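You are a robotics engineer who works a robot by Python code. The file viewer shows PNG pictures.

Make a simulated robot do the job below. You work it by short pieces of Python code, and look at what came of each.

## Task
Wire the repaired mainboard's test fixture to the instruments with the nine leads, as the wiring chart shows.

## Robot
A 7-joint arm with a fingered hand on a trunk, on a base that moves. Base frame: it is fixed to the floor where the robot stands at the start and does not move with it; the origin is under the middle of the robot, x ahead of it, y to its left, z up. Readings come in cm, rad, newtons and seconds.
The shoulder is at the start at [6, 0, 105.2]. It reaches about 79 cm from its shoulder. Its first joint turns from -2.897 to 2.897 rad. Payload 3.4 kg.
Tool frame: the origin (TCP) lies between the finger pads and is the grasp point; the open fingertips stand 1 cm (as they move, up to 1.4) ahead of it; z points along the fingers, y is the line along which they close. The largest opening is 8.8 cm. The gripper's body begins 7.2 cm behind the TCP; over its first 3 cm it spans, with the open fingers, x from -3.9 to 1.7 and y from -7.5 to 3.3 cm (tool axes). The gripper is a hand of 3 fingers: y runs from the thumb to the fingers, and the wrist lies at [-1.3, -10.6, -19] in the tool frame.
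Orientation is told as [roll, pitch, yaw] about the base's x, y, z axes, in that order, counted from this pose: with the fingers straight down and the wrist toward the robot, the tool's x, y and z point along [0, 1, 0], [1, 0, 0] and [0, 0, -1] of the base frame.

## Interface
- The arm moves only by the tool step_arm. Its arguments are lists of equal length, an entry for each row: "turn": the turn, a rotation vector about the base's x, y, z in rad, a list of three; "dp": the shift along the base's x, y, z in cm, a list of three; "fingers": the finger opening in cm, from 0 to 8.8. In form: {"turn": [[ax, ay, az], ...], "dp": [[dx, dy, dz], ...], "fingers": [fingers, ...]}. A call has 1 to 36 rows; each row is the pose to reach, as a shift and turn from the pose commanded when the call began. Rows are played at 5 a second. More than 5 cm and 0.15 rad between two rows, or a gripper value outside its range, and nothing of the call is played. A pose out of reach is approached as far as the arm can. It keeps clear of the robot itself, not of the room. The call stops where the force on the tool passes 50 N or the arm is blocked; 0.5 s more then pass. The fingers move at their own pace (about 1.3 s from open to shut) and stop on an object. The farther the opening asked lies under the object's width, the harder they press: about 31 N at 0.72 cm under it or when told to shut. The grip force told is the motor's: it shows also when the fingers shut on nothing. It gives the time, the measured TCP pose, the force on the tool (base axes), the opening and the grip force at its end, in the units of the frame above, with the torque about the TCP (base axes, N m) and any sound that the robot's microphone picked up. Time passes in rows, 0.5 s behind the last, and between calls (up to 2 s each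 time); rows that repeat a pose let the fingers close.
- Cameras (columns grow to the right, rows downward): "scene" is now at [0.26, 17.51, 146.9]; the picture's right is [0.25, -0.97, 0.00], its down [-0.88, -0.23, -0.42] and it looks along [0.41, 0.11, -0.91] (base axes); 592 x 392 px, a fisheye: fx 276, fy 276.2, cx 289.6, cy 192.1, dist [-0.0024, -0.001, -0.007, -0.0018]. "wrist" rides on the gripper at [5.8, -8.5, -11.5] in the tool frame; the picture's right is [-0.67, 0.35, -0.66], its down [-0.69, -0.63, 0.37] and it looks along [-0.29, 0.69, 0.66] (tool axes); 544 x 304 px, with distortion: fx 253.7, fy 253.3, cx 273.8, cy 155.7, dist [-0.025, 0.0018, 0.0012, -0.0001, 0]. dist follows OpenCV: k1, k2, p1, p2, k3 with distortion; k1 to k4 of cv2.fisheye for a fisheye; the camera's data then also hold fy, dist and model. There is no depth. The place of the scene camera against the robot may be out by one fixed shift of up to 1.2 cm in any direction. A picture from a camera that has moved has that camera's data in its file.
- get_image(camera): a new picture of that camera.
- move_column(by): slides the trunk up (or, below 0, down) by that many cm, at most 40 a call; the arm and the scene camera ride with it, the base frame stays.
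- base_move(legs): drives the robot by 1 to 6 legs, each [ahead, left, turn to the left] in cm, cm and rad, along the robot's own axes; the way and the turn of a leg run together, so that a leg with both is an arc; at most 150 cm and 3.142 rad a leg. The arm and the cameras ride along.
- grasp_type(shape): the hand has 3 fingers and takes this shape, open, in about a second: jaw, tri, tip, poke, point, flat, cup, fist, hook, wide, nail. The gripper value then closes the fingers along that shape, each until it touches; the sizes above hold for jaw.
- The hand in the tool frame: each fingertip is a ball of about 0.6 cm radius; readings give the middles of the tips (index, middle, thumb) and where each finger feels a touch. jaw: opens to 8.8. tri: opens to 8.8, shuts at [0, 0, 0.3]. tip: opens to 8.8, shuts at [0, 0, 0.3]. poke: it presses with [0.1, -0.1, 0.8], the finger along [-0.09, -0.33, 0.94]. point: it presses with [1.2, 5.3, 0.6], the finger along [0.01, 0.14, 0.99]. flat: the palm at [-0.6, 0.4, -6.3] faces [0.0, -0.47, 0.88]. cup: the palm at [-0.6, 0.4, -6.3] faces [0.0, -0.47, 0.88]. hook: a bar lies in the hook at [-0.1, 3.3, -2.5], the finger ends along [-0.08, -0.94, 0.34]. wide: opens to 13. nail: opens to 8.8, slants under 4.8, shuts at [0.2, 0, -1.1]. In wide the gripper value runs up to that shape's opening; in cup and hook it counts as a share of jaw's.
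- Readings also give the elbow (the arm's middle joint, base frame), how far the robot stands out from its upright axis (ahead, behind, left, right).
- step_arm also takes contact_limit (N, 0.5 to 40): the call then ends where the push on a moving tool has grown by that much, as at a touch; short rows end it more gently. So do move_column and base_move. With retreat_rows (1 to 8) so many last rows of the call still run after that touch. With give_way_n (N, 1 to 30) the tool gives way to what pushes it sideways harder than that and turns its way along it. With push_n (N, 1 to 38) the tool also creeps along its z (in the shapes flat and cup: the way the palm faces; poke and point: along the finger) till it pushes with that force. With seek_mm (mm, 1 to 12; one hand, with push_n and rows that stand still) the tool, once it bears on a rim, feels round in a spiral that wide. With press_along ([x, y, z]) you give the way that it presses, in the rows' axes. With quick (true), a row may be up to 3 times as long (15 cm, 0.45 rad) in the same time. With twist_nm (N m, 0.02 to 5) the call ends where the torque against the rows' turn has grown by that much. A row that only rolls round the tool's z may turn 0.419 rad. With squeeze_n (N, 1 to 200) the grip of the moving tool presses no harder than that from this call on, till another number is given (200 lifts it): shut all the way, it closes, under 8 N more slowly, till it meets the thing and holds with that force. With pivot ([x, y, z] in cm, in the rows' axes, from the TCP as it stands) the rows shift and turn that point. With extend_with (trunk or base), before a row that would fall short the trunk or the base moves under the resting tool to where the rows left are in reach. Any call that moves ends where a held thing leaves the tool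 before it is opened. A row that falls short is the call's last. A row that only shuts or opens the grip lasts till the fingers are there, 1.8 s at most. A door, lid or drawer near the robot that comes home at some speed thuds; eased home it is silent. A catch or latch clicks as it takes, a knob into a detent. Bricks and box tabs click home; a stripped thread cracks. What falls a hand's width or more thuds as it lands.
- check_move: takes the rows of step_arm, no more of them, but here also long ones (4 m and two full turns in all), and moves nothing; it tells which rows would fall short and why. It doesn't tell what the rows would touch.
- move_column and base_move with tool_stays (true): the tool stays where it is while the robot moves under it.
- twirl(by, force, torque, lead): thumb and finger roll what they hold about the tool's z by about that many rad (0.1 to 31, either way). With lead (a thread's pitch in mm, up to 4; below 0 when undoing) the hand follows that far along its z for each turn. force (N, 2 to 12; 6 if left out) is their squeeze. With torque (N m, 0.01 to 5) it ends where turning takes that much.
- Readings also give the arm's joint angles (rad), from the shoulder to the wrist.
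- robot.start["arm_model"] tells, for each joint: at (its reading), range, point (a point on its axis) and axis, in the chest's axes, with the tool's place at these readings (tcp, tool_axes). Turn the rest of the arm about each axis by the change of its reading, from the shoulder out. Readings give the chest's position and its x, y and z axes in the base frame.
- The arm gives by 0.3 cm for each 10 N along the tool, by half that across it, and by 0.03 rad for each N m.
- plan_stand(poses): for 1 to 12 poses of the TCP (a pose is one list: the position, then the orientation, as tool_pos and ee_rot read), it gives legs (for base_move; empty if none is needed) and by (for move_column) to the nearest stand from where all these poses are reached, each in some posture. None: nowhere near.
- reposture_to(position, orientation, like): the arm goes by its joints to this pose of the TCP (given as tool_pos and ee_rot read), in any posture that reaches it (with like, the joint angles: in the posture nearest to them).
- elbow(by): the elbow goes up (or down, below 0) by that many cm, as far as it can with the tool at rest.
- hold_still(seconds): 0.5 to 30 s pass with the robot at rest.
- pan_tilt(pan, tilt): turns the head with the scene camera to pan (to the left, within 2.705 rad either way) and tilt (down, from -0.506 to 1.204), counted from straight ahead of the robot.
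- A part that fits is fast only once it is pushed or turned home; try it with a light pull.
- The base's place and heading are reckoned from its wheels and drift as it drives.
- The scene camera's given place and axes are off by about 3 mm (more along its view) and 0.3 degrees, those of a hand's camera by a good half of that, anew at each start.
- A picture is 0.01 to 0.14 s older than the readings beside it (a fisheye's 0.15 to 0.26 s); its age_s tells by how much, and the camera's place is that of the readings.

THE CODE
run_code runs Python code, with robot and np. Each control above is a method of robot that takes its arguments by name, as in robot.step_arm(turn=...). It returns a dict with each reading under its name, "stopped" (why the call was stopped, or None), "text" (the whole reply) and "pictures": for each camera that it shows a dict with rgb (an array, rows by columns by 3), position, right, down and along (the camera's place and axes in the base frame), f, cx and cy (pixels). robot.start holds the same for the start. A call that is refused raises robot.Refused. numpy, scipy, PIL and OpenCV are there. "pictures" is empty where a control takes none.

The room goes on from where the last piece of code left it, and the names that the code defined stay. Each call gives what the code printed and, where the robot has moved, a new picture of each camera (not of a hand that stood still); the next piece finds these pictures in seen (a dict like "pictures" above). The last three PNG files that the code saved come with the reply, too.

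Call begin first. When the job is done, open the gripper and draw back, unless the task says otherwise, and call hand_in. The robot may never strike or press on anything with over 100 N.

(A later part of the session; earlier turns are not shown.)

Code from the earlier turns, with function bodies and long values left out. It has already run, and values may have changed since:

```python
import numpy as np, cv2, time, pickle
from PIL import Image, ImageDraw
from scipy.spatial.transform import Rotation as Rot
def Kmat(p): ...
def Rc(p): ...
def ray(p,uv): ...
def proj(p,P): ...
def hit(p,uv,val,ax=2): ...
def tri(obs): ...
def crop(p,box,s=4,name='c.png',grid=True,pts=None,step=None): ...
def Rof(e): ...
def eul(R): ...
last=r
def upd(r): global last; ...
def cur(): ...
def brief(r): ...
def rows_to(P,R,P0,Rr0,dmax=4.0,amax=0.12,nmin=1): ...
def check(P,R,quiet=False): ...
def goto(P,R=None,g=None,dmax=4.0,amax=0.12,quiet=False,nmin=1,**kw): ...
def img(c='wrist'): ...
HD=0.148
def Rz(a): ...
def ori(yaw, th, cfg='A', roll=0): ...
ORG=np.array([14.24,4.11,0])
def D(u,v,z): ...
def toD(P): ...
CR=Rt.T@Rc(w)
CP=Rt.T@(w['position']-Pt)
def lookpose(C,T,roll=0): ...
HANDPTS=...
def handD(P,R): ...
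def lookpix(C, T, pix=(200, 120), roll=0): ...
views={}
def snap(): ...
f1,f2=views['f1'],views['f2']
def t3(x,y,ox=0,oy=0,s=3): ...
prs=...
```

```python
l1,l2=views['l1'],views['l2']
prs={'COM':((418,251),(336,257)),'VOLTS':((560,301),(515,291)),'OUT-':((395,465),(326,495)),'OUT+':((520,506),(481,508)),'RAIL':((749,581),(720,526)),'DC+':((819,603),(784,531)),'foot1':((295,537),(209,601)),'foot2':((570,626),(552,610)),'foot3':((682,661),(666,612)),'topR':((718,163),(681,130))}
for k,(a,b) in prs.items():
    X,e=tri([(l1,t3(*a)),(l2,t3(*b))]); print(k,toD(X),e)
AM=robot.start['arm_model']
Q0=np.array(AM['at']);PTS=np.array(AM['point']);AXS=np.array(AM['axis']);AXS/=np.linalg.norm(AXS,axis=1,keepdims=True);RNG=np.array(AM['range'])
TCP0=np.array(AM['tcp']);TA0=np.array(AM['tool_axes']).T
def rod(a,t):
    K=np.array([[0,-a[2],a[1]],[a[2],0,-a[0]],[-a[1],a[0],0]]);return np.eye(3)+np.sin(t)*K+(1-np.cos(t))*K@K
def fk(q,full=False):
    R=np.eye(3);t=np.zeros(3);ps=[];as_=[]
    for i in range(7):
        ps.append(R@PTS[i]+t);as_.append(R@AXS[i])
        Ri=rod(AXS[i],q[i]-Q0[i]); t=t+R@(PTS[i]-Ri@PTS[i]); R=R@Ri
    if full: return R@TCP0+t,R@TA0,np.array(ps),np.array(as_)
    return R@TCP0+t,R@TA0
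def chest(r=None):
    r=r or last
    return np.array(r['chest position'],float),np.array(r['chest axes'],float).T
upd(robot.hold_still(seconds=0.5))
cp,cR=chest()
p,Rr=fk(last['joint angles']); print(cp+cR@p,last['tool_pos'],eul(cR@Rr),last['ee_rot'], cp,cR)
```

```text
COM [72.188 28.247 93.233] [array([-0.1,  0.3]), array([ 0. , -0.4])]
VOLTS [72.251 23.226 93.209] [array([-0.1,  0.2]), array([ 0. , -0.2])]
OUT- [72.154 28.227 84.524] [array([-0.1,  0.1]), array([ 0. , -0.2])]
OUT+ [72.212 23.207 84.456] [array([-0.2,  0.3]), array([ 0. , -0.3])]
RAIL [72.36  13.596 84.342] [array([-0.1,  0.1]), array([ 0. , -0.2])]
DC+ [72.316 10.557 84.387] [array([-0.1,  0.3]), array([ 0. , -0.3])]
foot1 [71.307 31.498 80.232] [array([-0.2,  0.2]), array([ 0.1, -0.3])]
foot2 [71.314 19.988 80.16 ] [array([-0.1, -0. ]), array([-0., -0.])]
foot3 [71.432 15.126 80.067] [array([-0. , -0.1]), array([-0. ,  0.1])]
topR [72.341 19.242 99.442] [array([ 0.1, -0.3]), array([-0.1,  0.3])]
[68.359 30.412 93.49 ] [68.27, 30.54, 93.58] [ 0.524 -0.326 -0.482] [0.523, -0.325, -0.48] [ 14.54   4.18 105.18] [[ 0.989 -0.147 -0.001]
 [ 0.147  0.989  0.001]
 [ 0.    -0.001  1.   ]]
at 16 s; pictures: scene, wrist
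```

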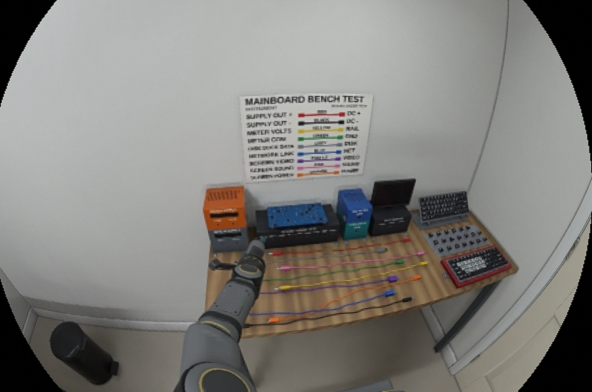

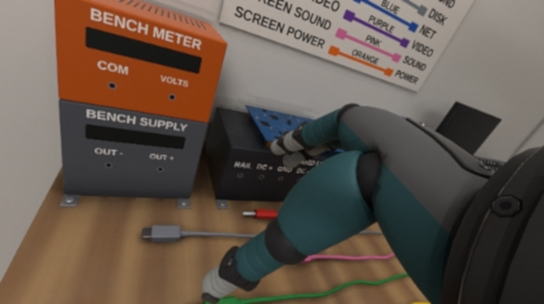

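```python
def ik(P,R,q0,cp=None,cR=None,qpref=None,it=60,wpref=0.05):
    if cp is None: cp,cR=chest()
    p_t=cR.T@(P-cp);R_t=cR.T@R
    q=np.array(q0,float)
    for k in range(it):
        p,Rr,ps,ax=fk(q,True)
        e=np.r_[(p_t-p)/20,Rot.from_matrix(R_t@Rr.T).as_rotvec()]
        J=np.vstack([np.cross(ax,p-ps).T/20,ax.T])
        Jp=J.T@np.linalg.inv(J@J.T+1e-4*np.eye(6))
        dq=Jp@e
        if qpref is not None and k<it-10:
            dq+=(np.eye(7)-Jp@J)@(wpref*(np.array(qpref)-q))
        m=np.abs(dq).max()
        if m>0.3: dq*=0.3/m
        q=np.clip(q+dq,RNG[:,0]+0.02,RNG[:,1]-0.02)
        if qpref is None and np.linalg.norm(e)<1e-4: break
    p,Rr=fk(q)
    return q,np.linalg.norm(p_t-p)+20*np.linalg.norm(Rot.from_matrix(R_t@Rr.T).as_rotvec())
def margin(q): return np.minimum(q-RNG[:,0],RNG[:,1]-q).min()
def sols(P,R,cp=None,cR=None,pref3=0.0):
    if cp is None: cp,cR=chest()
    out=[]
    pc=cR.T@(P+R@np.array([-1.3,-10.6,-19])-cp); j1=-np.arctan2(pc[1],pc[0]-6)
    for s in ([0,0.8,0],[0,-0.8,0],[2,0.8,-2],[-2,0.8,2],[2,-0.8,-2],[-2,-0.8,2],[1.5,0.8,1.5],[-1.5,-0.8,-1.5],[-1.5,0.8,-1.5],[1.5,-0.8,1.5]):
        q0=np.r_[j1,0.4,pref3,1.7,s]
        q,e=ik(P,R,q0,cp,cR)
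        if e<0.1:
            qp=q.copy();qp[2]=pref3;qp[0]=j1
            q,e=ik(P,R,q,cp,cR,qp,40,0.3)
            if e<0.1 and not any(np.abs(q-o).max()<0.4 for o in out): out.append(q)
    return out
cp,cR=chest(); cp2=cp+cR@np.array([10,0,0])
for nm,P,R in (('pickL B far',D(66,22,80.6),ori(np.pi/2,0.3,'B')),('pickL B near',D(46,24,80.6),ori(np.pi/2,0.3,'B')),('ins B left',D(70,28,84.4),ori(0,0.3,'B')),('ins B mid',D(70,-10,84.4),ori(0,0.3,'B')),
   ('pickR A far',D(68,-40,80.6),ori(-np.pi/2,0.3,'A')),('pickR A near',D(42,-28,80.6),ori(-np.pi/2,0.3,'A')),('ins A mid',D(70,13,84.4),ori(0,0.3,'A')),('ins A right',D(70,-35,84.4),ori(0,0.3,'A')),('ins A left',D(70,28,84.4),ori(0,0.3,'A')),('pickL A',D(56,22,80.6),ori(np.pi/2,0.3,'A')),('pickR B',D(56,-30,80.6),ori(-np.pi/2,0.3,'B'))):
    print(nm)
    for q in sols(P,R,cp2,cR): print('   ',q,round(margin(q),2))
```

```text
pickL B far
    [-0.342  0.778  0.036  1.729  0.211 -0.071  0.243] 0.84
    [-0.442  0.78  -0.084  1.729  2.609  0.081 -2.091] 0.25
    [-0.199  0.79   0.209  1.729 -2.232  0.121  2.594] 0.41
    [-0.564  0.794 -0.233  1.729  2.169  0.134 -1.572] 0.69
    [-0.552  0.792 -0.219  1.729 -0.943 -0.128  1.532] 0.84
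    [-0.285  0.781  0.105  1.729  0.588 -0.084 -0.17 ] 0.84
    [-0.44   0.78  -0.083  1.729 -0.518 -0.081  1.035] 0.84
pickL B near
    [-0.961  0.445 -0.221  2.437  0.433 -0.42   0.436] 0.13
    [-0.818  0.435 -0.081  2.437 -2.637  0.444 -2.82 ] 0.13
ins B left
ins B mid
    [-0.354  0.886 -0.477  1.481 -0.501  0.67   2.123] 0.88
    [ 0.022  0.824  0.049  1.48   2.133 -0.841 -0.757] 0.73
    [ 0.034  0.824  0.065  1.481 -1.022  0.847  2.39 ] 0.61
    [-0.67   1.131 -0.995  1.48  -2.842 -0.639 -1.525] 0.02
pickR A far
    [ 0.852  1.225  0.302  0.877  0.035  0.409 -0.971] 0.83
    [ 0.62   1.215 -0.206  0.877 -2.312 -0.488  1.781] 0.55
    [ 0.599  1.219 -0.252  0.877  0.89   0.5   -1.383] 0.84
    [ 0.746  1.207  0.069  0.877 -2.716 -0.429  1.966] 0.15
    [ 0.952  1.268  0.536  0.877  2.77  -0.424  2.386] 0.09
    [ 0.953  1.268  0.538  0.878 -0.375  0.424 -0.753] 0.79
pickR A near
    [ 1.836  0.652  0.837  2.354 -0.246 -0.189 -1.083] 0.21
    [ 1.003  0.447 -0.     2.354 -1.015 -0.466 -0.019] 0.21
    [ 1.965  0.758  0.967  2.354 -2.842  0.192  1.43 ] 0.02
    [1.704 0.578 0.704 2.354 2.547 0.227 2.473] 0.21
ins A mid
    [ 0.248  0.948  0.458  1.325  0.45   0.703 -2.005] 1.0
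    [-0.086  0.893 -0.055  1.325 -2.173 -0.855  0.887] 0.69
    [-0.101  0.893 -0.077  1.325  0.987  0.862 -2.261] 0.74
    [ 0.531  1.164  0.973  1.325  2.842 -0.682  1.572] 0.02
ins A right
ins A left
    [-0.097  1.059  0.44   1.105  0.315  0.61  -1.656] 1.0
    [-0.385  1.013 -0.078  1.105 -2.214 -0.735  1.206] 0.65
    [-0.406  1.015 -0.115  1.105  0.965  0.748 -1.949] 1.04
    [-0.184  1.03   0.279  1.105 -2.615 -0.638  1.378] 0.25
    [ 0.099  1.192  0.849  1.105  2.842 -0.608  1.813] 0.02
pickL A
    [-0.188  1.165  0.295  0.99   0.19   1.54  -2.92 ] 0.08
    [-0.406  1.149 -0.132  0.989 -2.597 -1.601  0.063] 0.27
    [ 0.054  1.311  0.834  0.989  2.842 -1.552  0.451] 0.02
pickR B
    [ 0.313  1.306 -0.302  0.745 -0.212  1.597  2.821] 0.18
    [ 0.487  1.293  0.141  0.744  2.53  -1.654 -0.19 ] 0.33
    [ 0.475  1.291  0.108  0.745 -0.582  1.648  2.943] 0.06
    [ 0.131  1.422 -0.843  0.744 -2.842 -1.605 -0.5  ] 0.02
at 16 s; pictures: none, as the robot has not moved
```

```python
P,R=cur()
goto(P+Rz(HD)@np.array([-8,-5,12]),R)
P,R=D(46,-5,116),ori(-np.pi/2,0.0,'A')
for q in sols(P,R): print(q)
qs=[q for q in sols(P,R) if abs(q[4])<1.5 and abs(q[6])<1.5 and q[5]>0]
r=upd(robot.reposture_to(position=P.tolist(),orientation=eul(R).tolist(),like=qs[0].tolist())); brief(r)
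```

```text
t 18.3 pos [60.65, 24.2, 105.55] rot [0.523, -0.325, -0.48] F [0.2, -0.3, -0.1] T [0.02, -0.03, -0.01] w 8.78 gf 0.0 stop None
    joint angles: [-1.963, 1.105, -1.901, 2.292, 1.477, 0.456, 0.038]
    joints allow a turn about the tool's z of: [2.967, 0.0]
[ 0.215 -0.179  0.003  1.743  0.158  0.948 -0.263]
t 22.0 pos [60.44, 5.92, 115.98] rot [0.0, 0.002, 0.149] F [0.3, 1.2, 1.2] T [-0.04, 0.02, -0.02] w 8.78 gf 0.2 stop None
    joint angles: [0.113, -0.176, -0.087, 1.74, 0.131, 0.948, -0.246]
at 22 s; pictures: scene, wrist
```

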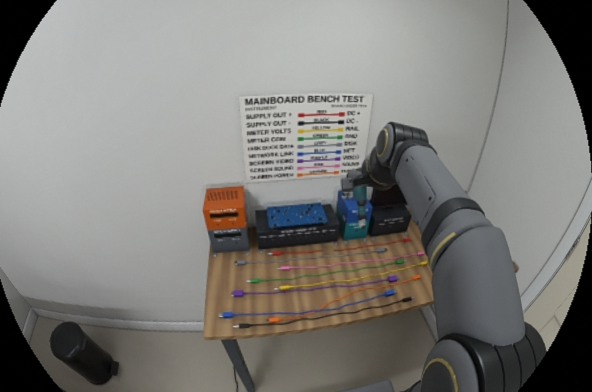

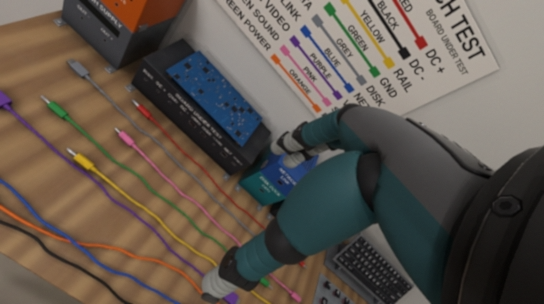

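```python
r=upd(robot.base_move(legs=[[10,-12,0]])); brief(r); print(r['robot x, y, heading'],r['stands out'])
r=upd(robot.move_column(by=-12)); brief(r); print(r['chest position'])
r=upd(robot.pan_tilt(pan=-0.35,tilt=0.85))
for name,v,z in (('r1',-22,101),('r2',-34,101)):
    P,R=lookpix(D(47,v-2,z),D(72,-28,87),(190,110),-0.5)
    print(handD(P,R)[:5]); check(P,R); print(sols(P,R))
```

```text
t 23.7 pos [72.42, -4.96, 116.04] rot [0.0, 0.0, 0.149] F [0.7, 0.7, -0.9] T [0.04, 0.01, 0.0] w 8.78 gf 0.1 stop None
    joint angles: [0.112, -0.178, -0.087, 1.744, 0.131, 0.946, -0.246]
[26.62, -6.57, 0.149] [52.0, 26.8, 26.2, 28.1]
t 25.5 pos [72.39, -4.85, 104.08] rot [0.0, 0.0, 0.149] F [0.1, 0.2, 0.6] T [0.0, 0.0, -0.02] w 8.78 gf 0.0 stop None
    joint angles: [0.112, -0.182, -0.087, 1.745, 0.131, 0.946, -0.244]
[26.53, -6.71, 93.25]
[[ 61.246 -33.151  93.19 ]
 [ 60.904 -34.465  92.82 ]
 [ 52.472 -29.754  90.069]
 [ 40.057 -30.417 105.667]
 [ 47.043 -24.078 100.967]]
every row is in reach
fingertips at the last pose, as now bent (base frame): [[79.8, -19.6, 93.1], [79.7, -21.0, 92.8], [70.7, -17.6, 90.0]]
[array([ 0.651, -0.075,  0.001,  2.216,  1.419,  0.378, -1.4  ]), array([ 0.651, -0.075, -0.   ,  2.216, -1.722, -0.378,  1.74 ]), array([-0.843, -0.452, -1.323,  2.216,  2.748, -0.109, -2.982])]
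[[ 63.954 -37.699  93.426]
 [ 64.247 -39.024  93.054]
 [ 54.637 -38.614  90.166]
 [ 43.635 -44.881 105.578]
 [ 47.074 -36.05  100.968]]
every row is in reach
fingertips at the last pose, as now bent (base frame): [[83.2, -23.7, 93.4], [83.7, -25.0, 93.0], [74.1, -26.0, 90.1]]
[array([ 0.927,  0.376,  0.064,  1.655,  1.148,  0.972, -1.507]), array([ 0.889,  0.376,  0.018,  1.655, -1.977, -0.983,  1.628]), array([ 1.839,  1.016,  1.506,  1.655,  2.842, -0.659,  2.518])]
at 27 s; pictures: scene, wrist
```

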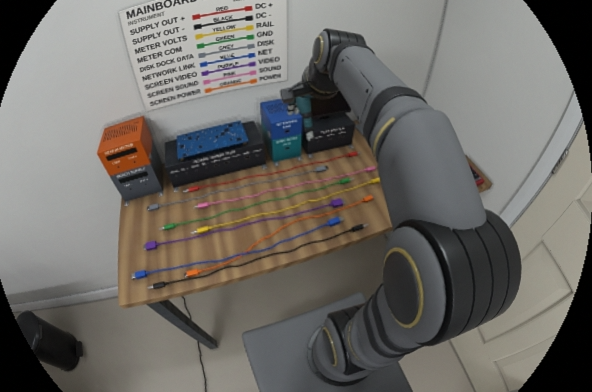

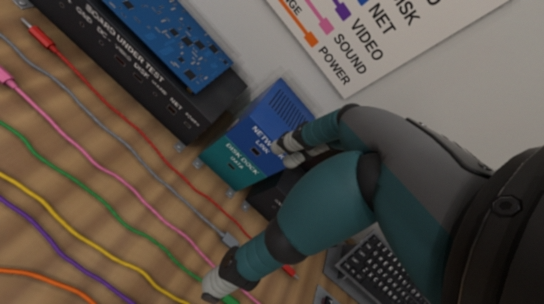

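```python
for name,v,z,tv in (('r1',-18,100,-24),('r2',-33,100,-29)):
    P,R=lookpix(D(47,v-2,z),D(72,tv,87),(180,110),-0.4)
    print(handD(P,R)[:3])
    goto(P,R)
    views[name]=snap()
    crop(views[name],(0,0,400,304),3,name+'.png')
```

```text
[[ 61.003 -29.696  92.41 ]
 [ 60.591 -30.956  91.937]
 [ 52.692 -25.473  89.038]]
t 28.6 pos [74.51, -15.13, 90.91] rot [0.324, -0.341, -0.376] F [0.2, 0.4, -1.1] T [-0.01, -0.02, 0.05] w 8.78 gf 0.1 stop None
    joint angles: [-0.763, -0.428, -1.171, 2.347, 1.014, -0.093, -1.068]
    joints allow a turn about the tool's z of: [1.745, -3.665]
[[ 63.699 -38.563  92.506]
 [ 63.805 -39.884  92.032]
 [ 54.424 -37.851  89.078]]
t 30.7 pos [78.47, -25.31, 90.78] rot [0.321, -0.347, 0.016] F [-0.4, -0.1, 0.1] T [-0.02, 0.01, -0.02] w 8.78 gf 0.1 stop None
    joint angles: [-1.422, -0.581, -2.075, 1.758, 0.686, 0.578, -1.197]
    joints allow a turn about the tool's z of: [0.698, -1.571]
at 31 s; pictures: scene, wrist, r1.png, r2.png
```

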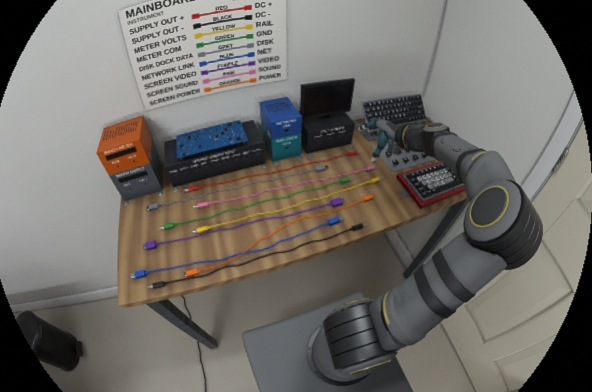

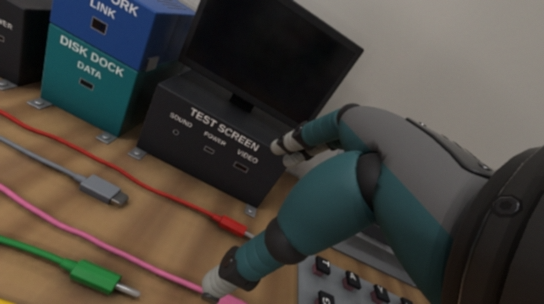

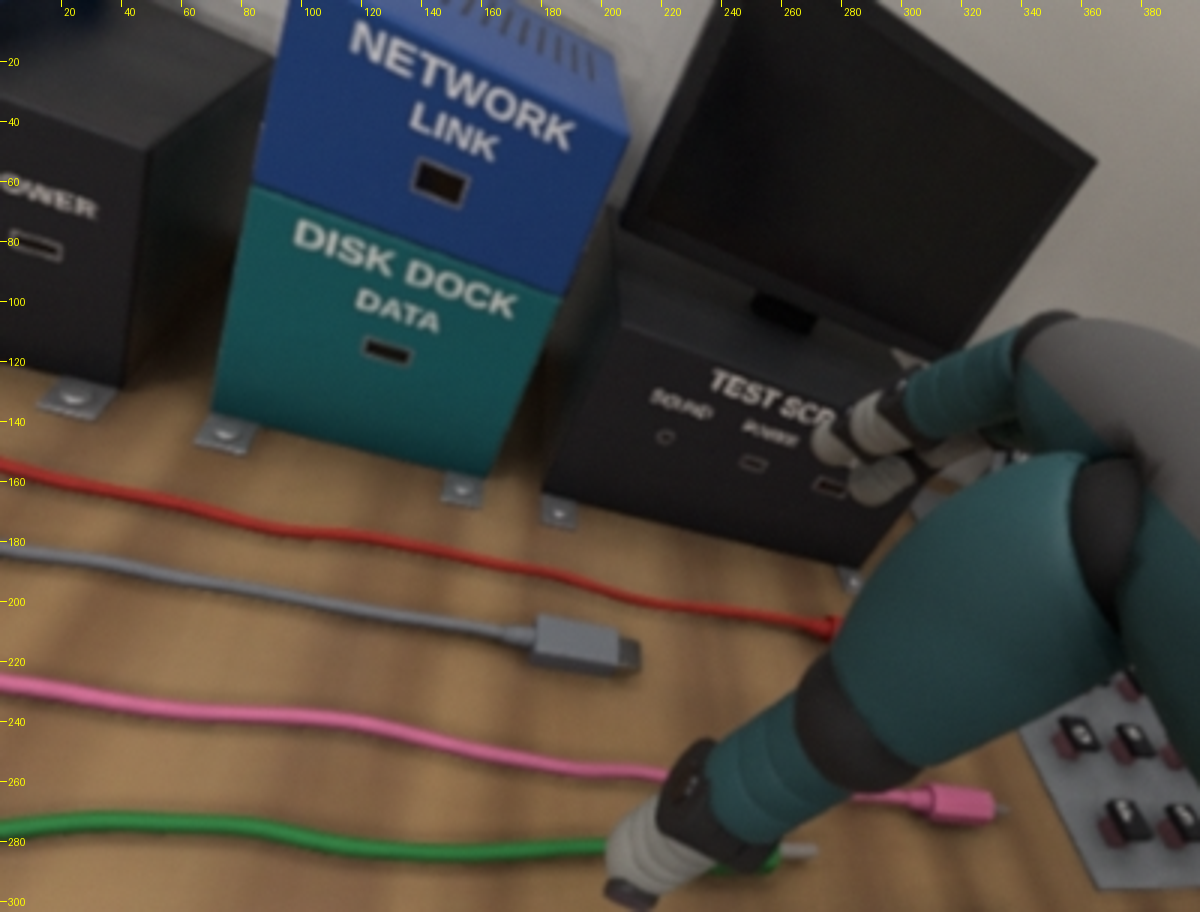

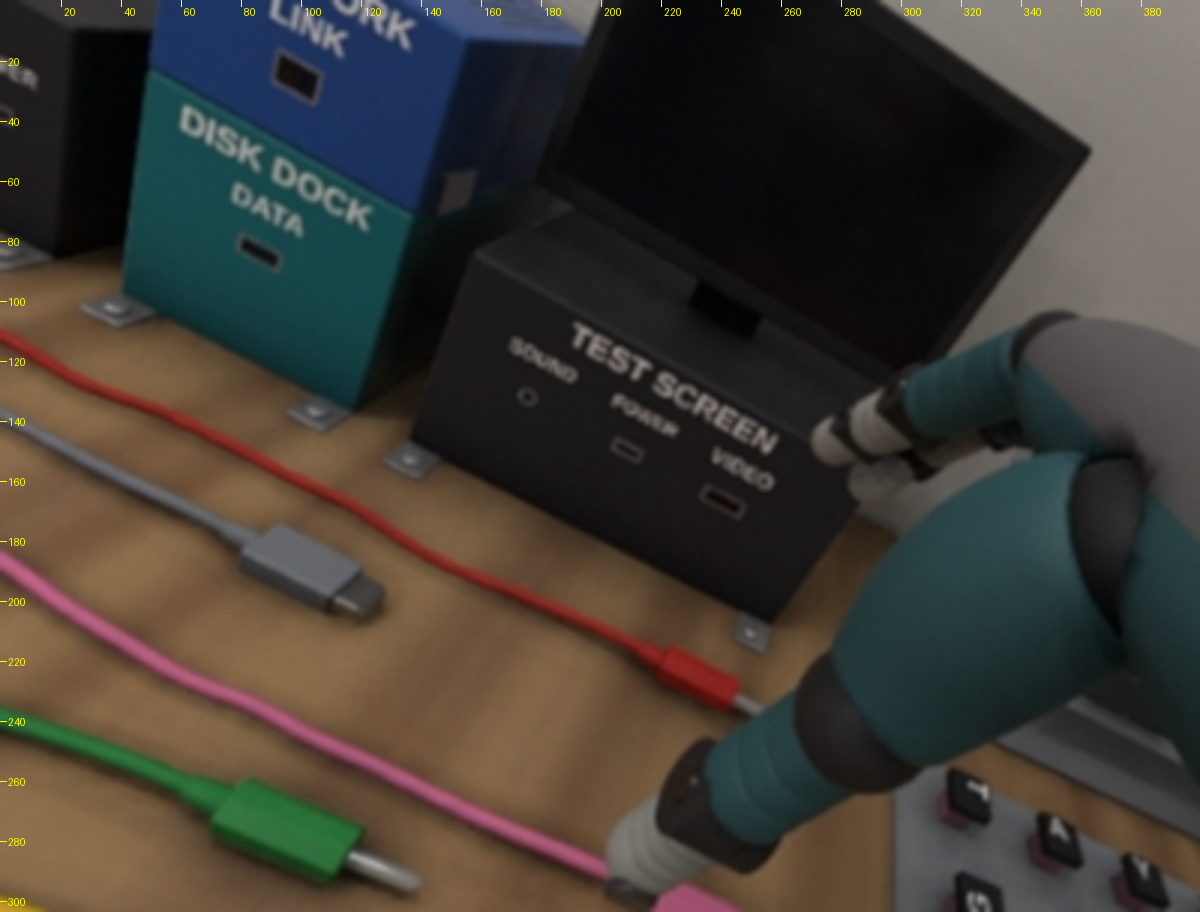

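```python
r1,r2=views['r1'],views['r2']
prs={'LINK':((440,184),(296,77)),'DATA':((386,352),(259,253)),'sSOUND':((666,437),(528,397)),'sPOWER':((754,463),(627,450)),'sVIDEO':((831,487),(723,501)),'foot5':((225,433),(115,306)),'foot6':((462,489),(317,411)),'foot7':((559,513),(410,458)),'netTR':((628,134),(468,40)),'scrTL':((622,323),(478,252)),'monTR':((1098,161),(1090,150)),'greyRtip':((641,656),(378,605)),'greyRback':((533,638),(258,545)),'greentip':((817,851),(420,886))}
for k,(a,b) in prs.items():
    X,e=tri([(r1,t3(*a)),(r2,t3(*b))]); print(k,toD(X),e)
def ortho(p,u0,u1,v0,v1,z=80.5,s=12,name=None,step=5,marks=None):
    H=int((u1-u0)*s);W=int((v1-v0)*s)
    uu=u1-(np.arange(H)+.5)/s; vv=v1-(np.arange(W)+.5)/s
    U,V=np.meshgrid(uu,vv,indexing='ij')
    Pw=ORG+np.stack([U.ravel(),V.ravel(),np.full(U.size,z)],1)@Rz(HD).T
    uv=proj(p,Pw).astype(np.float32)
    beh=((Pw-p['position'])@np.array(p['along']))<0.5
    uv[beh]=-10
    out=cv2.remap(p['rgb'],uv[:,0].reshape(H,W),uv[:,1].reshape(H,W),cv2.INTER_CUBIC)
    im=Image.fromarray(out);d=ImageDraw.Draw(im)
    for u in np.arange(np.ceil(u0/step)*step,u1,step):
        Y=(u1-u)*s; d.line([0,Y,8,Y],fill='yellow'); d.text((10,Y-5),'%g'%u,fill='yellow')
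        for v in np.arange(np.ceil(v0/step)*step,v1,step):
            X=(v1-v)*s; d.line([X-1,Y,X+1,Y],fill='white');d.line([X,Y-1,X,Y+1],fill='white')
    for v in np.arange(np.ceil(v0/step)*step,v1,step):
        X=(v1-v)*s; d.line([X,0,X,8],fill='yellow'); d.text((X+2,8),'%g'%v,fill='yellow')
    if marks is not None:
        for m in marks:
            X=(v1-m[1])*s;Y=(u1-m[0])*s; d.line([X-5,Y,X+5,Y],fill='cyan');d.line([X,Y-5,X,Y+5],fill='cyan')
    if name: im.save(name)
    return im
ortho(seen['scene'],35,80,-55,40,name='a.png',s=14)
print(last['elbow'],toD(last['elbow']))
```

```text
LINK [ 71.491 -19.466  90.86 ] [array([-0.2,  0.6]), array([ 0.3, -0.5])]
DATA [ 71.644 -19.408  84.593] [array([-0.2,  0.8]), array([ 0.4, -0.7])]
sSOUND [ 71.62  -29.448  84.593] [array([-0.2,  0.6]), array([ 0.4, -0.6])]
sPOWER [ 71.614 -33.427  84.607] [array([-0.2,  0.7]), array([ 0.4, -0.8])]
sVIDEO [ 71.732 -37.472  84.519] [array([-0.2,  0.5]), array([ 0.3, -0.6])]
foot5 [ 70.622 -15.726  80.517] [array([-0.2,  0.6]), array([ 0.3, -0.5])]
foot6 [ 70.726 -23.056  80.383] [array([-0.2,  0.7]), array([ 0.4, -0.7])]
foot7 [ 70.626 -26.665  80.437] [array([-0.1,  0.4]), array([ 0.3, -0.4])]
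netTR [ 71.757 -23.794  94.506] [array([-0.3,  0.9]), array([ 0.4, -0.9])]
scrTL [ 71.848 -26.064  88.521] [array([-0.1,  0.3]), array([ 0.2, -0.3])]
monTR [ 76.284 -42.394 101.52 ] [array([-0.1,  0.2]), array([ 0.2, -0.2])]
greyRtip [ 64.01  -29.505  80.485] [array([-0.2,  1.1]), array([ 0.7, -1.1])]
greyRback [ 64.035 -25.789  80.566] [array([-0.2,  1.1]), array([ 0.7, -1. ])]
greentip [ 57.101 -34.646  80.717] [array([0. , 1.4]), array([ 0.9, -1.8])]
[35.59, -21.76, 113.74] [ 17.302 -28.735 113.74 ]
at 31 s; pictures: a.png
```

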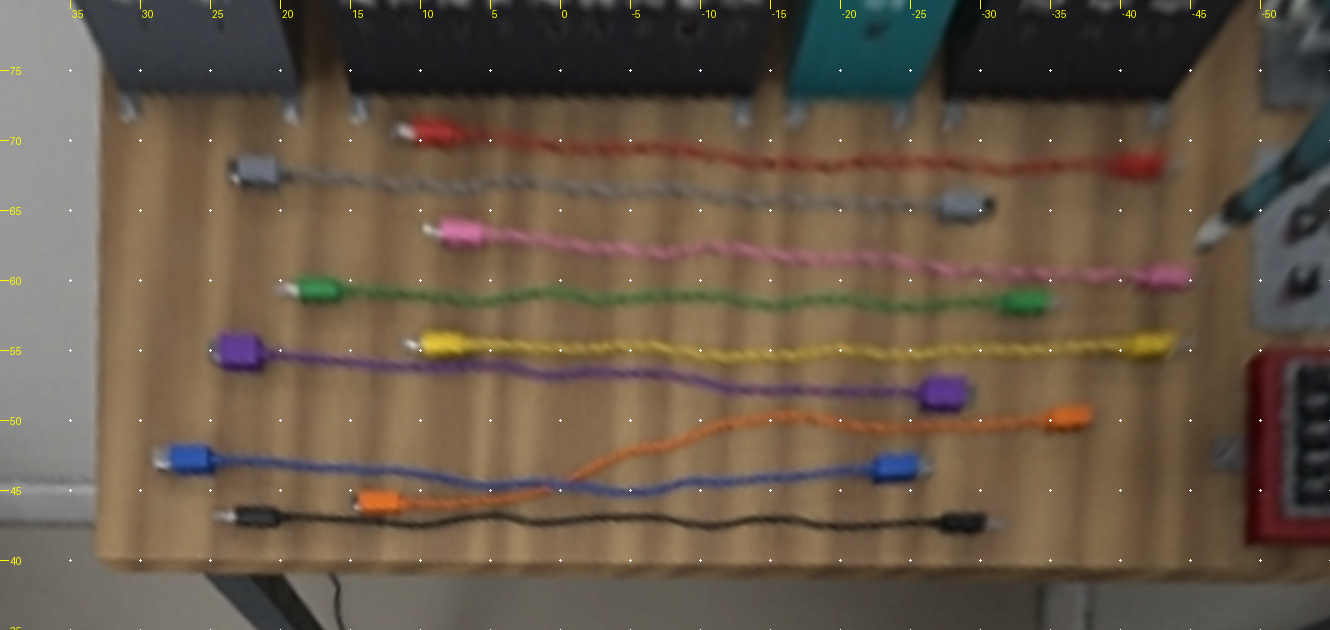

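```python
def downpose(u,v,h,az,tilt=0.0,pix=(170,130)):
    # camera over (u,v) at height h, target on pixel pix; az = roll about the vertical
    C=D(u,v,h); a=np.array([0,0,-1.])
    rgt=Rz(HD+az)@np.array([0,-1.,0]); dn=np.cross(a,rgt)
    Rcw=np.array([rgt,dn,a]).T
    R=Rcw@CR.T;U,_,V=np.linalg.svd(R);R=U@V
    return C-R@CP,R
for az in (-1.2,-0.8,-0.4,0,0.4):
    P,R=downpose(52,-34,100,az); print(az,eul(R),handD(P,R)[3],[ (np.round(q,2).tolist()) for q in sols(P,R)[:2]])
```

```text
-1.2 [ 0.41   0.77  -1.557] [ 42.365 -34.016 104.28 ] [[0.69, 0.09, -0.0, 2.07, 0.34, 0.77, 1.06], [0.69, 0.09, -0.0, 2.07, -2.8, -0.77, -2.09]]
-0.8 [ 0.41   0.77  -1.157] [ 43.131 -37.767 104.28 ] [[0.76, 0.2, -0.0, 1.94, 0.4, 0.94, 0.59], [0.75, 0.2, -0.01, 1.94, -2.74, -0.94, -2.55]]
-0.4 [ 0.41   0.77  -0.757] [ 45.299 -40.923 104.28 ] [[0.78, 0.33, 0.01, 1.76, 0.37, 1.12, 0.22], [0.77, 0.33, -0.01, 1.76, -2.77, -1.12, -2.92]]
0 [ 0.41   0.77  -0.357] [ 48.524 -42.986 104.28 ] [[0.77, 0.46, 0.02, 1.57, 0.3, 1.29, -0.09]]
0.4 [0.41  0.77  0.043] [ 52.297 -43.631 104.28 ] [[0.74, 0.58, 0.03, 1.38, 0.21, 1.44, -0.39]]
at 31 s; pictures: none, as the robot has not moved
```

```python
def bestq(P,R,pref3=0.0):
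    S=sols(P,R,pref3=pref3)
    if not S: return None
    return min(S,key=lambda q: abs(q[4])*0.6+abs(q[2]-pref3)+ (0.5 if q[5]<0 else 0)+max(0,0.4-margin(q))*5)
def jpath(q0,q1,n=20):
    cp,cR=chest();out=[]
    for s in np.linspace(0,1,n):
        p,Rr=fk(np.array(q0)*(1-s)+np.array(q1)*s); out.append(handD(cp+cR@p,cR@Rr))
    return np.array(out)
def jmove(P,R,pref3=0.0,zmin=84,umax=69,dry=False):
    q=bestq(P,R,pref3)
    if q is None: print('no ik'); return None
    H=jpath(last['joint angles'],q)
    print('q',np.round(q,2),'min z',H[:,:,2].min().round(1),'max u',H[:,:,0].max().round(1))
    if dry or H[:,:,2].min()<zmin or H[:,:,0].max()>umax: print('not moved'); return None
    r=upd(robot.reposture_to(position=list(map(float,P)),orientation=eul(R).tolist(),like=q.tolist())); brief(r); return r
P,R=cur(); goto(P+Rz(HD)@np.array([-6,3,10]),R,g=2.5)
P,R=downpose(52,-34,110,-0.8); jmove(P,R)
P,R=downpose(50,-33,101,-0.8); print(handD(P,R)[:3]); goto(P,R); views['t1']=snap()
crop(views['t1'],(0,0,400,304),3,'a.png')
```

```text
t 33.3 pos [72.12, -23.2, 100.64] rot [0.321, -0.347, 0.016] F [0.1, 0.2, 0.7] T [-0.01, -0.01, -0.01] w 2.65 gf 0.1 stop None
    joint angles: [-0.787, -0.084, -1.691, 1.848, 1.028, 0.977, -1.218]
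    joints allow a turn about the tool's z of: [2.618, -1.745]
q [ 0.76  0.09 -0.    1.74  0.34  1.23  0.71] min z 90.8 max u 58.1
t 36.0 pos [68.78, -19.47, 94.75] rot [0.413, 0.773, -1.153] F [0.5, 0.3, -0.2] T [0.04, 0.03, 0.02] w 2.67 gf 0.1 stop None
    joint angles: [0.632, 0.098, -0.134, 1.731, 0.356, 1.234, 0.702]
[[ 49.951 -33.711  82.367]
 [ 48.651 -33.67   81.83 ]
 [ 47.585 -26.913  89.183]]
t 37.1 pos [66.72, -18.79, 85.8] rot [0.41, 0.766, -1.163] F [-0.5, -0.1, 0.2] T [0.0, -0.03, -0.02] w 2.68 gf 0.1 stop None
    joint angles: [0.635, 0.108, -0.145, 2.014, 0.408, 0.96, 0.576]
    joints allow a turn about the tool's z of: [1.745, -3.491]
at 38 s; pictures: scene, wrist, a.png
```

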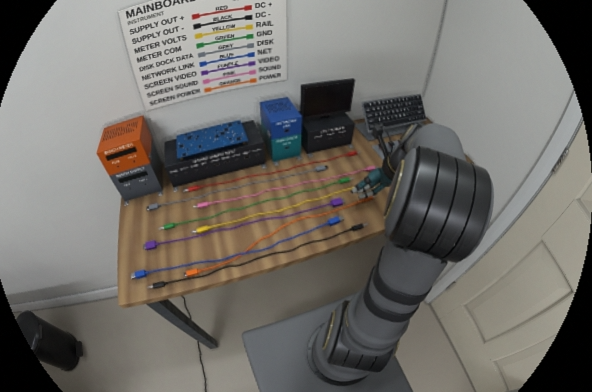

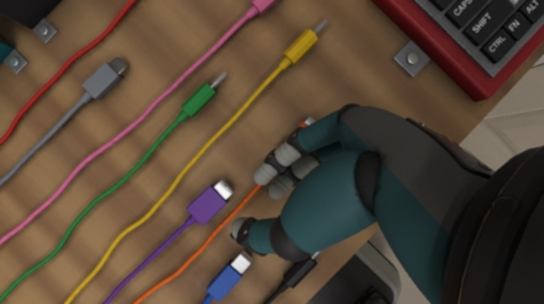

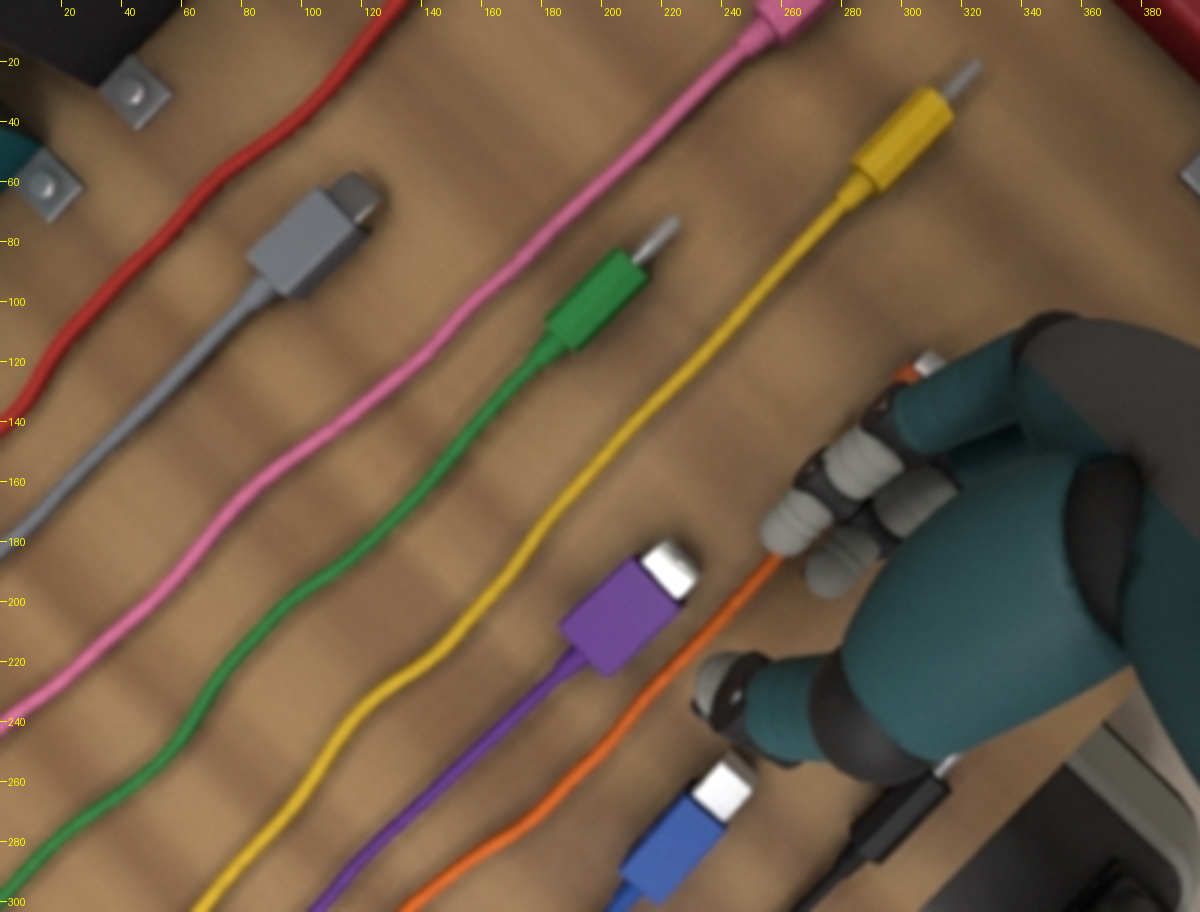

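```python
ortho(views['t1'],38,70,-50,-18,z=80.8,s=32,name='a.png',step=2)
T=D(71.7,-15,87); cands=[]
for az in (-0.7,0,0.7):
  for el in (0.45,0.8):
    for roll in (-1.6,-0.8,0,0.8,1.6):
        C=T+Rz(HD+az)@np.array([-np.cos(el),0,np.sin(el)])*27
        P,R=lookpix(C,T,(170,120),roll); H=handD(P,R)
        if H[:,2].min()<85.5 or H[:,0].max()>67: continue
        q=bestq(P,R)
        if q is None or margin(q)<0.12: continue
        cands.append((az,el,roll,P,R,q)); print(len(cands)-1,az,el,roll,np.round(q,2),H[:,2].min().round(1),H[:,0].max().round(1))
```

```text
0 -0.7 0.45 -1.6 [-0.41  0.07 -0.    1.96 -1.37  1.05  1.06] 95.9 66.2
1 -0.7 0.45 -0.8 [-0.4  -0.03  0.    2.19 -1.39  1.03  1.97] 90.5 61.9
2 -0.7 0.45 0 [-0.48  0.05  0.    2.3   1.74 -1.01 -0.18] 87.1 59.3
3 -0.7 0.8 -0.8 [-0.2   0.01  0.    1.84 -0.81  0.98  1.27] 95.8 64.3
4 -0.7 0.8 0 [-0.29 -0.04  0.    2.02 -0.81  0.95  2.22] 92.2 60.5
5 -0.7 0.8 0.8 [-0.42  0.07  0.    1.99  2.33 -0.93  0.02] 88.5 62.1
6 0 0.45 -1.6 [-0.08 -0.22 -0.24  2.26 -0.75 -0.12 -0.19] 95.9 66.4
7 0 0.45 -0.8 [ 0.34 -0.17 -0.01  2.34 -1.   -0.28  0.82] 90.5 64.5
8 0 0.8 0 [ 0.31 -0.11  0.    2.1   0.32  0.46  0.27] 92.2 63.3
9 0 0.8 0.8 [ 0.21 -0.22  0.02  2.29  0.3   0.4   1.15] 88.5 59.9
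10 0 0.8 1.6 [ 0.06 -0.24  0.06  2.31  0.15  0.36  2.25] 88.3 59.4
11 0.7 0.8 0.8 [ 0.61  0.34  0.02  1.65  0.76  1.06 -0.06] 88.5 65.1
12 0.7 0.8 1.6 [0.55 0.14 0.   1.9  0.81 1.06 0.72] 88.3 60.9
at 38 s; pictures: a.png
```

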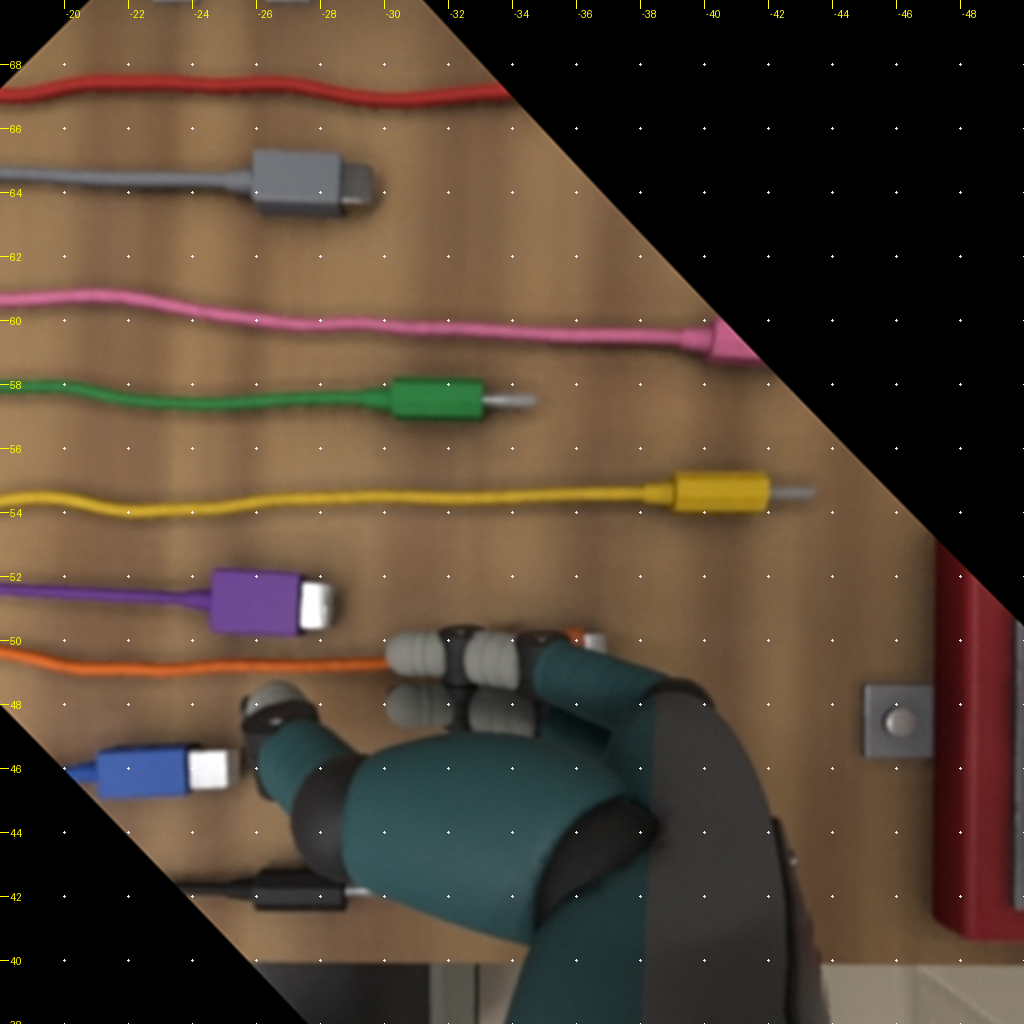

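```python
P,R=cur(); goto(P+np.array([0,0,10]),R,quiet=True)
cal=[]
for i in (11,12,10,9,8,7,6,0,1,3,4):
    az,el,roll,P,R,q=cands[i]
    r=jmove(P,R,zmin=87.5,umax=68)
    if r is None: continue
    p=snap(); p['rd']=dict(P=np.array(last['tool_pos']),R=Rof(last['ee_rot']),q=last['joint angles']); cal.append(p)
ims=[cv2.resize(p['rgb'],(408,228)) for p in cal]
while len(ims)%3: ims.append(ims[0]*0)
Image.fromarray(np.vstack([np.hstack(ims[i:i+3]) for i in range(0,len(ims),3)])).save('a.png')
```

```text
q [ 0.61  0.34  0.02  1.65  0.76  1.07 -0.06] min z 88.5 max u 65.1
t 40.1 pos [78.09, -10.82, 91.56] rot [0.804, 0.481, -0.29] F [0.4, 0.3, 0.3] T [-0.01, -0.01, -0.02] w 2.68 gf 0.1 stop None
    joint angles: [0.592, 0.347, 0.003, 1.632, 0.764, 1.072, -0.054]
q [0.55 0.14 0.   1.9  0.81 1.06 0.72] min z 88.3 max u 65.3
t 41.9 pos [75.24, -6.35, 93.08] rot [0.947, 1.016, -0.778] F [-0.6, -1.1, -0.3] T [-0.01, 0.01, -0.02] w 2.68 gf 0.0 stop None
    joint angles: [0.511, 0.152, -0.038, 1.892, 0.819, 1.059, 0.71]
q [ 0.06 -0.24  0.06  2.31  0.15  0.36  2.25] min z 86.2 max u 61.1
not moved
q [ 0.21 -0.22  0.02  2.29  0.31  0.4   1.15] min z 86.7 max u 61.1
not moved
q [ 0.31 -0.11  0.    2.1   0.32  0.46  0.27] min z 87.8 max u 63.3
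t 43.9 pos [75.54, -6.98, 93.19] rot [0.45, 0.045, -0.494] F [-0.9, 0.3, -0.8] T [0.01, -0.02, -0.01] w 2.68 gf 0.1 stop None
    joint angles: [0.363, -0.103, 0.056, 2.089, 0.333, 0.461, 0.25]
q [ 0.34 -0.17 -0.01  2.34 -1.01 -0.28  0.82] min z 90.5 max u 64.8
t 46.5 pos [76.72, -8.84, 92.97] rot [-0.059, -0.487, 0.117] F [-0.8, -0.7, 0.1] T [0.02, -0.01, 0.02] w 2.68 gf 0.1 stop None
    joint angles: [0.269, -0.162, -0.072, 2.332, -1.0, -0.271, 0.805]
q [-0.09 -0.22 -0.25  2.26 -0.75 -0.12 -0.18] min z 90.5 max u 66.4
t 48.6 pos [78.55, -6.24, 97.25] rot [-0.797, -0.274, 0.764] F [0.9, 0.2, 0.3] T [0.0, -0.01, 0.03] w 2.68 gf 0.1 stop None
    joint angles: [-0.087, -0.209, -0.25, 2.251, -0.749, -0.12, -0.18]
q [-0.41  0.08 -0.    1.96 -1.37  1.05  1.06] min z 93.0 max u 66.6
t 51.4 pos [76.76, 0.99, 97.36] rot [-0.797, -0.273, 0.063] F [0.1, -0.2, -0.3] T [0.02, 0.0, 0.0] w 2.68 gf 0.1 stop None
    joint angles: [-0.229, 0.082, 0.187, 1.95, -1.381, 1.059, 1.058]
q [-0.4  -0.03  0.    2.2  -1.39  1.02  1.98] min z 90.5 max u 66.3
t 53.5 pos [73.72, 0.04, 92.91] rot [-0.062, -0.487, -0.582] F [0.5, -1.0, -0.4] T [0.02, 0.01, 0.0] w 2.68 gf 0.0 stop None
    joint angles: [-0.22, -0.026, 0.173, 2.194, -1.386, 1.014, 1.969]
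q [-0.2   0.02  0.    1.84 -0.81  0.97  1.27] min z 90.5 max u 64.3
t 55.5 pos [76.04, -1.33, 96.63] rot [-0.072, -0.139, -0.582] F [0.2, 0.4, 0.6] T [-0.04, -0.01, 0.02] w 2.68 gf 0.1 stop None
    joint angles: [-0.12, 0.021, 0.073, 1.829, -0.808, 0.977, 1.269]
q [-0.29 -0.04  0.    2.02 -0.81  0.95  2.22] min z 92.2 max u 64.4
t 57.6 pos [73.99, 2.2, 93.07] rot [0.449, 0.044, -1.196] F [-0.6, 0.5, -0.3] T [-0.04, 0.01, 0.01] w 2.68 gf 0.1 stop None
    joint angles: [-0.164, -0.037, 0.124, 2.023, -0.81, 0.942, 2.217]
at 58 s; pictures: scene, wrist, a.png
```

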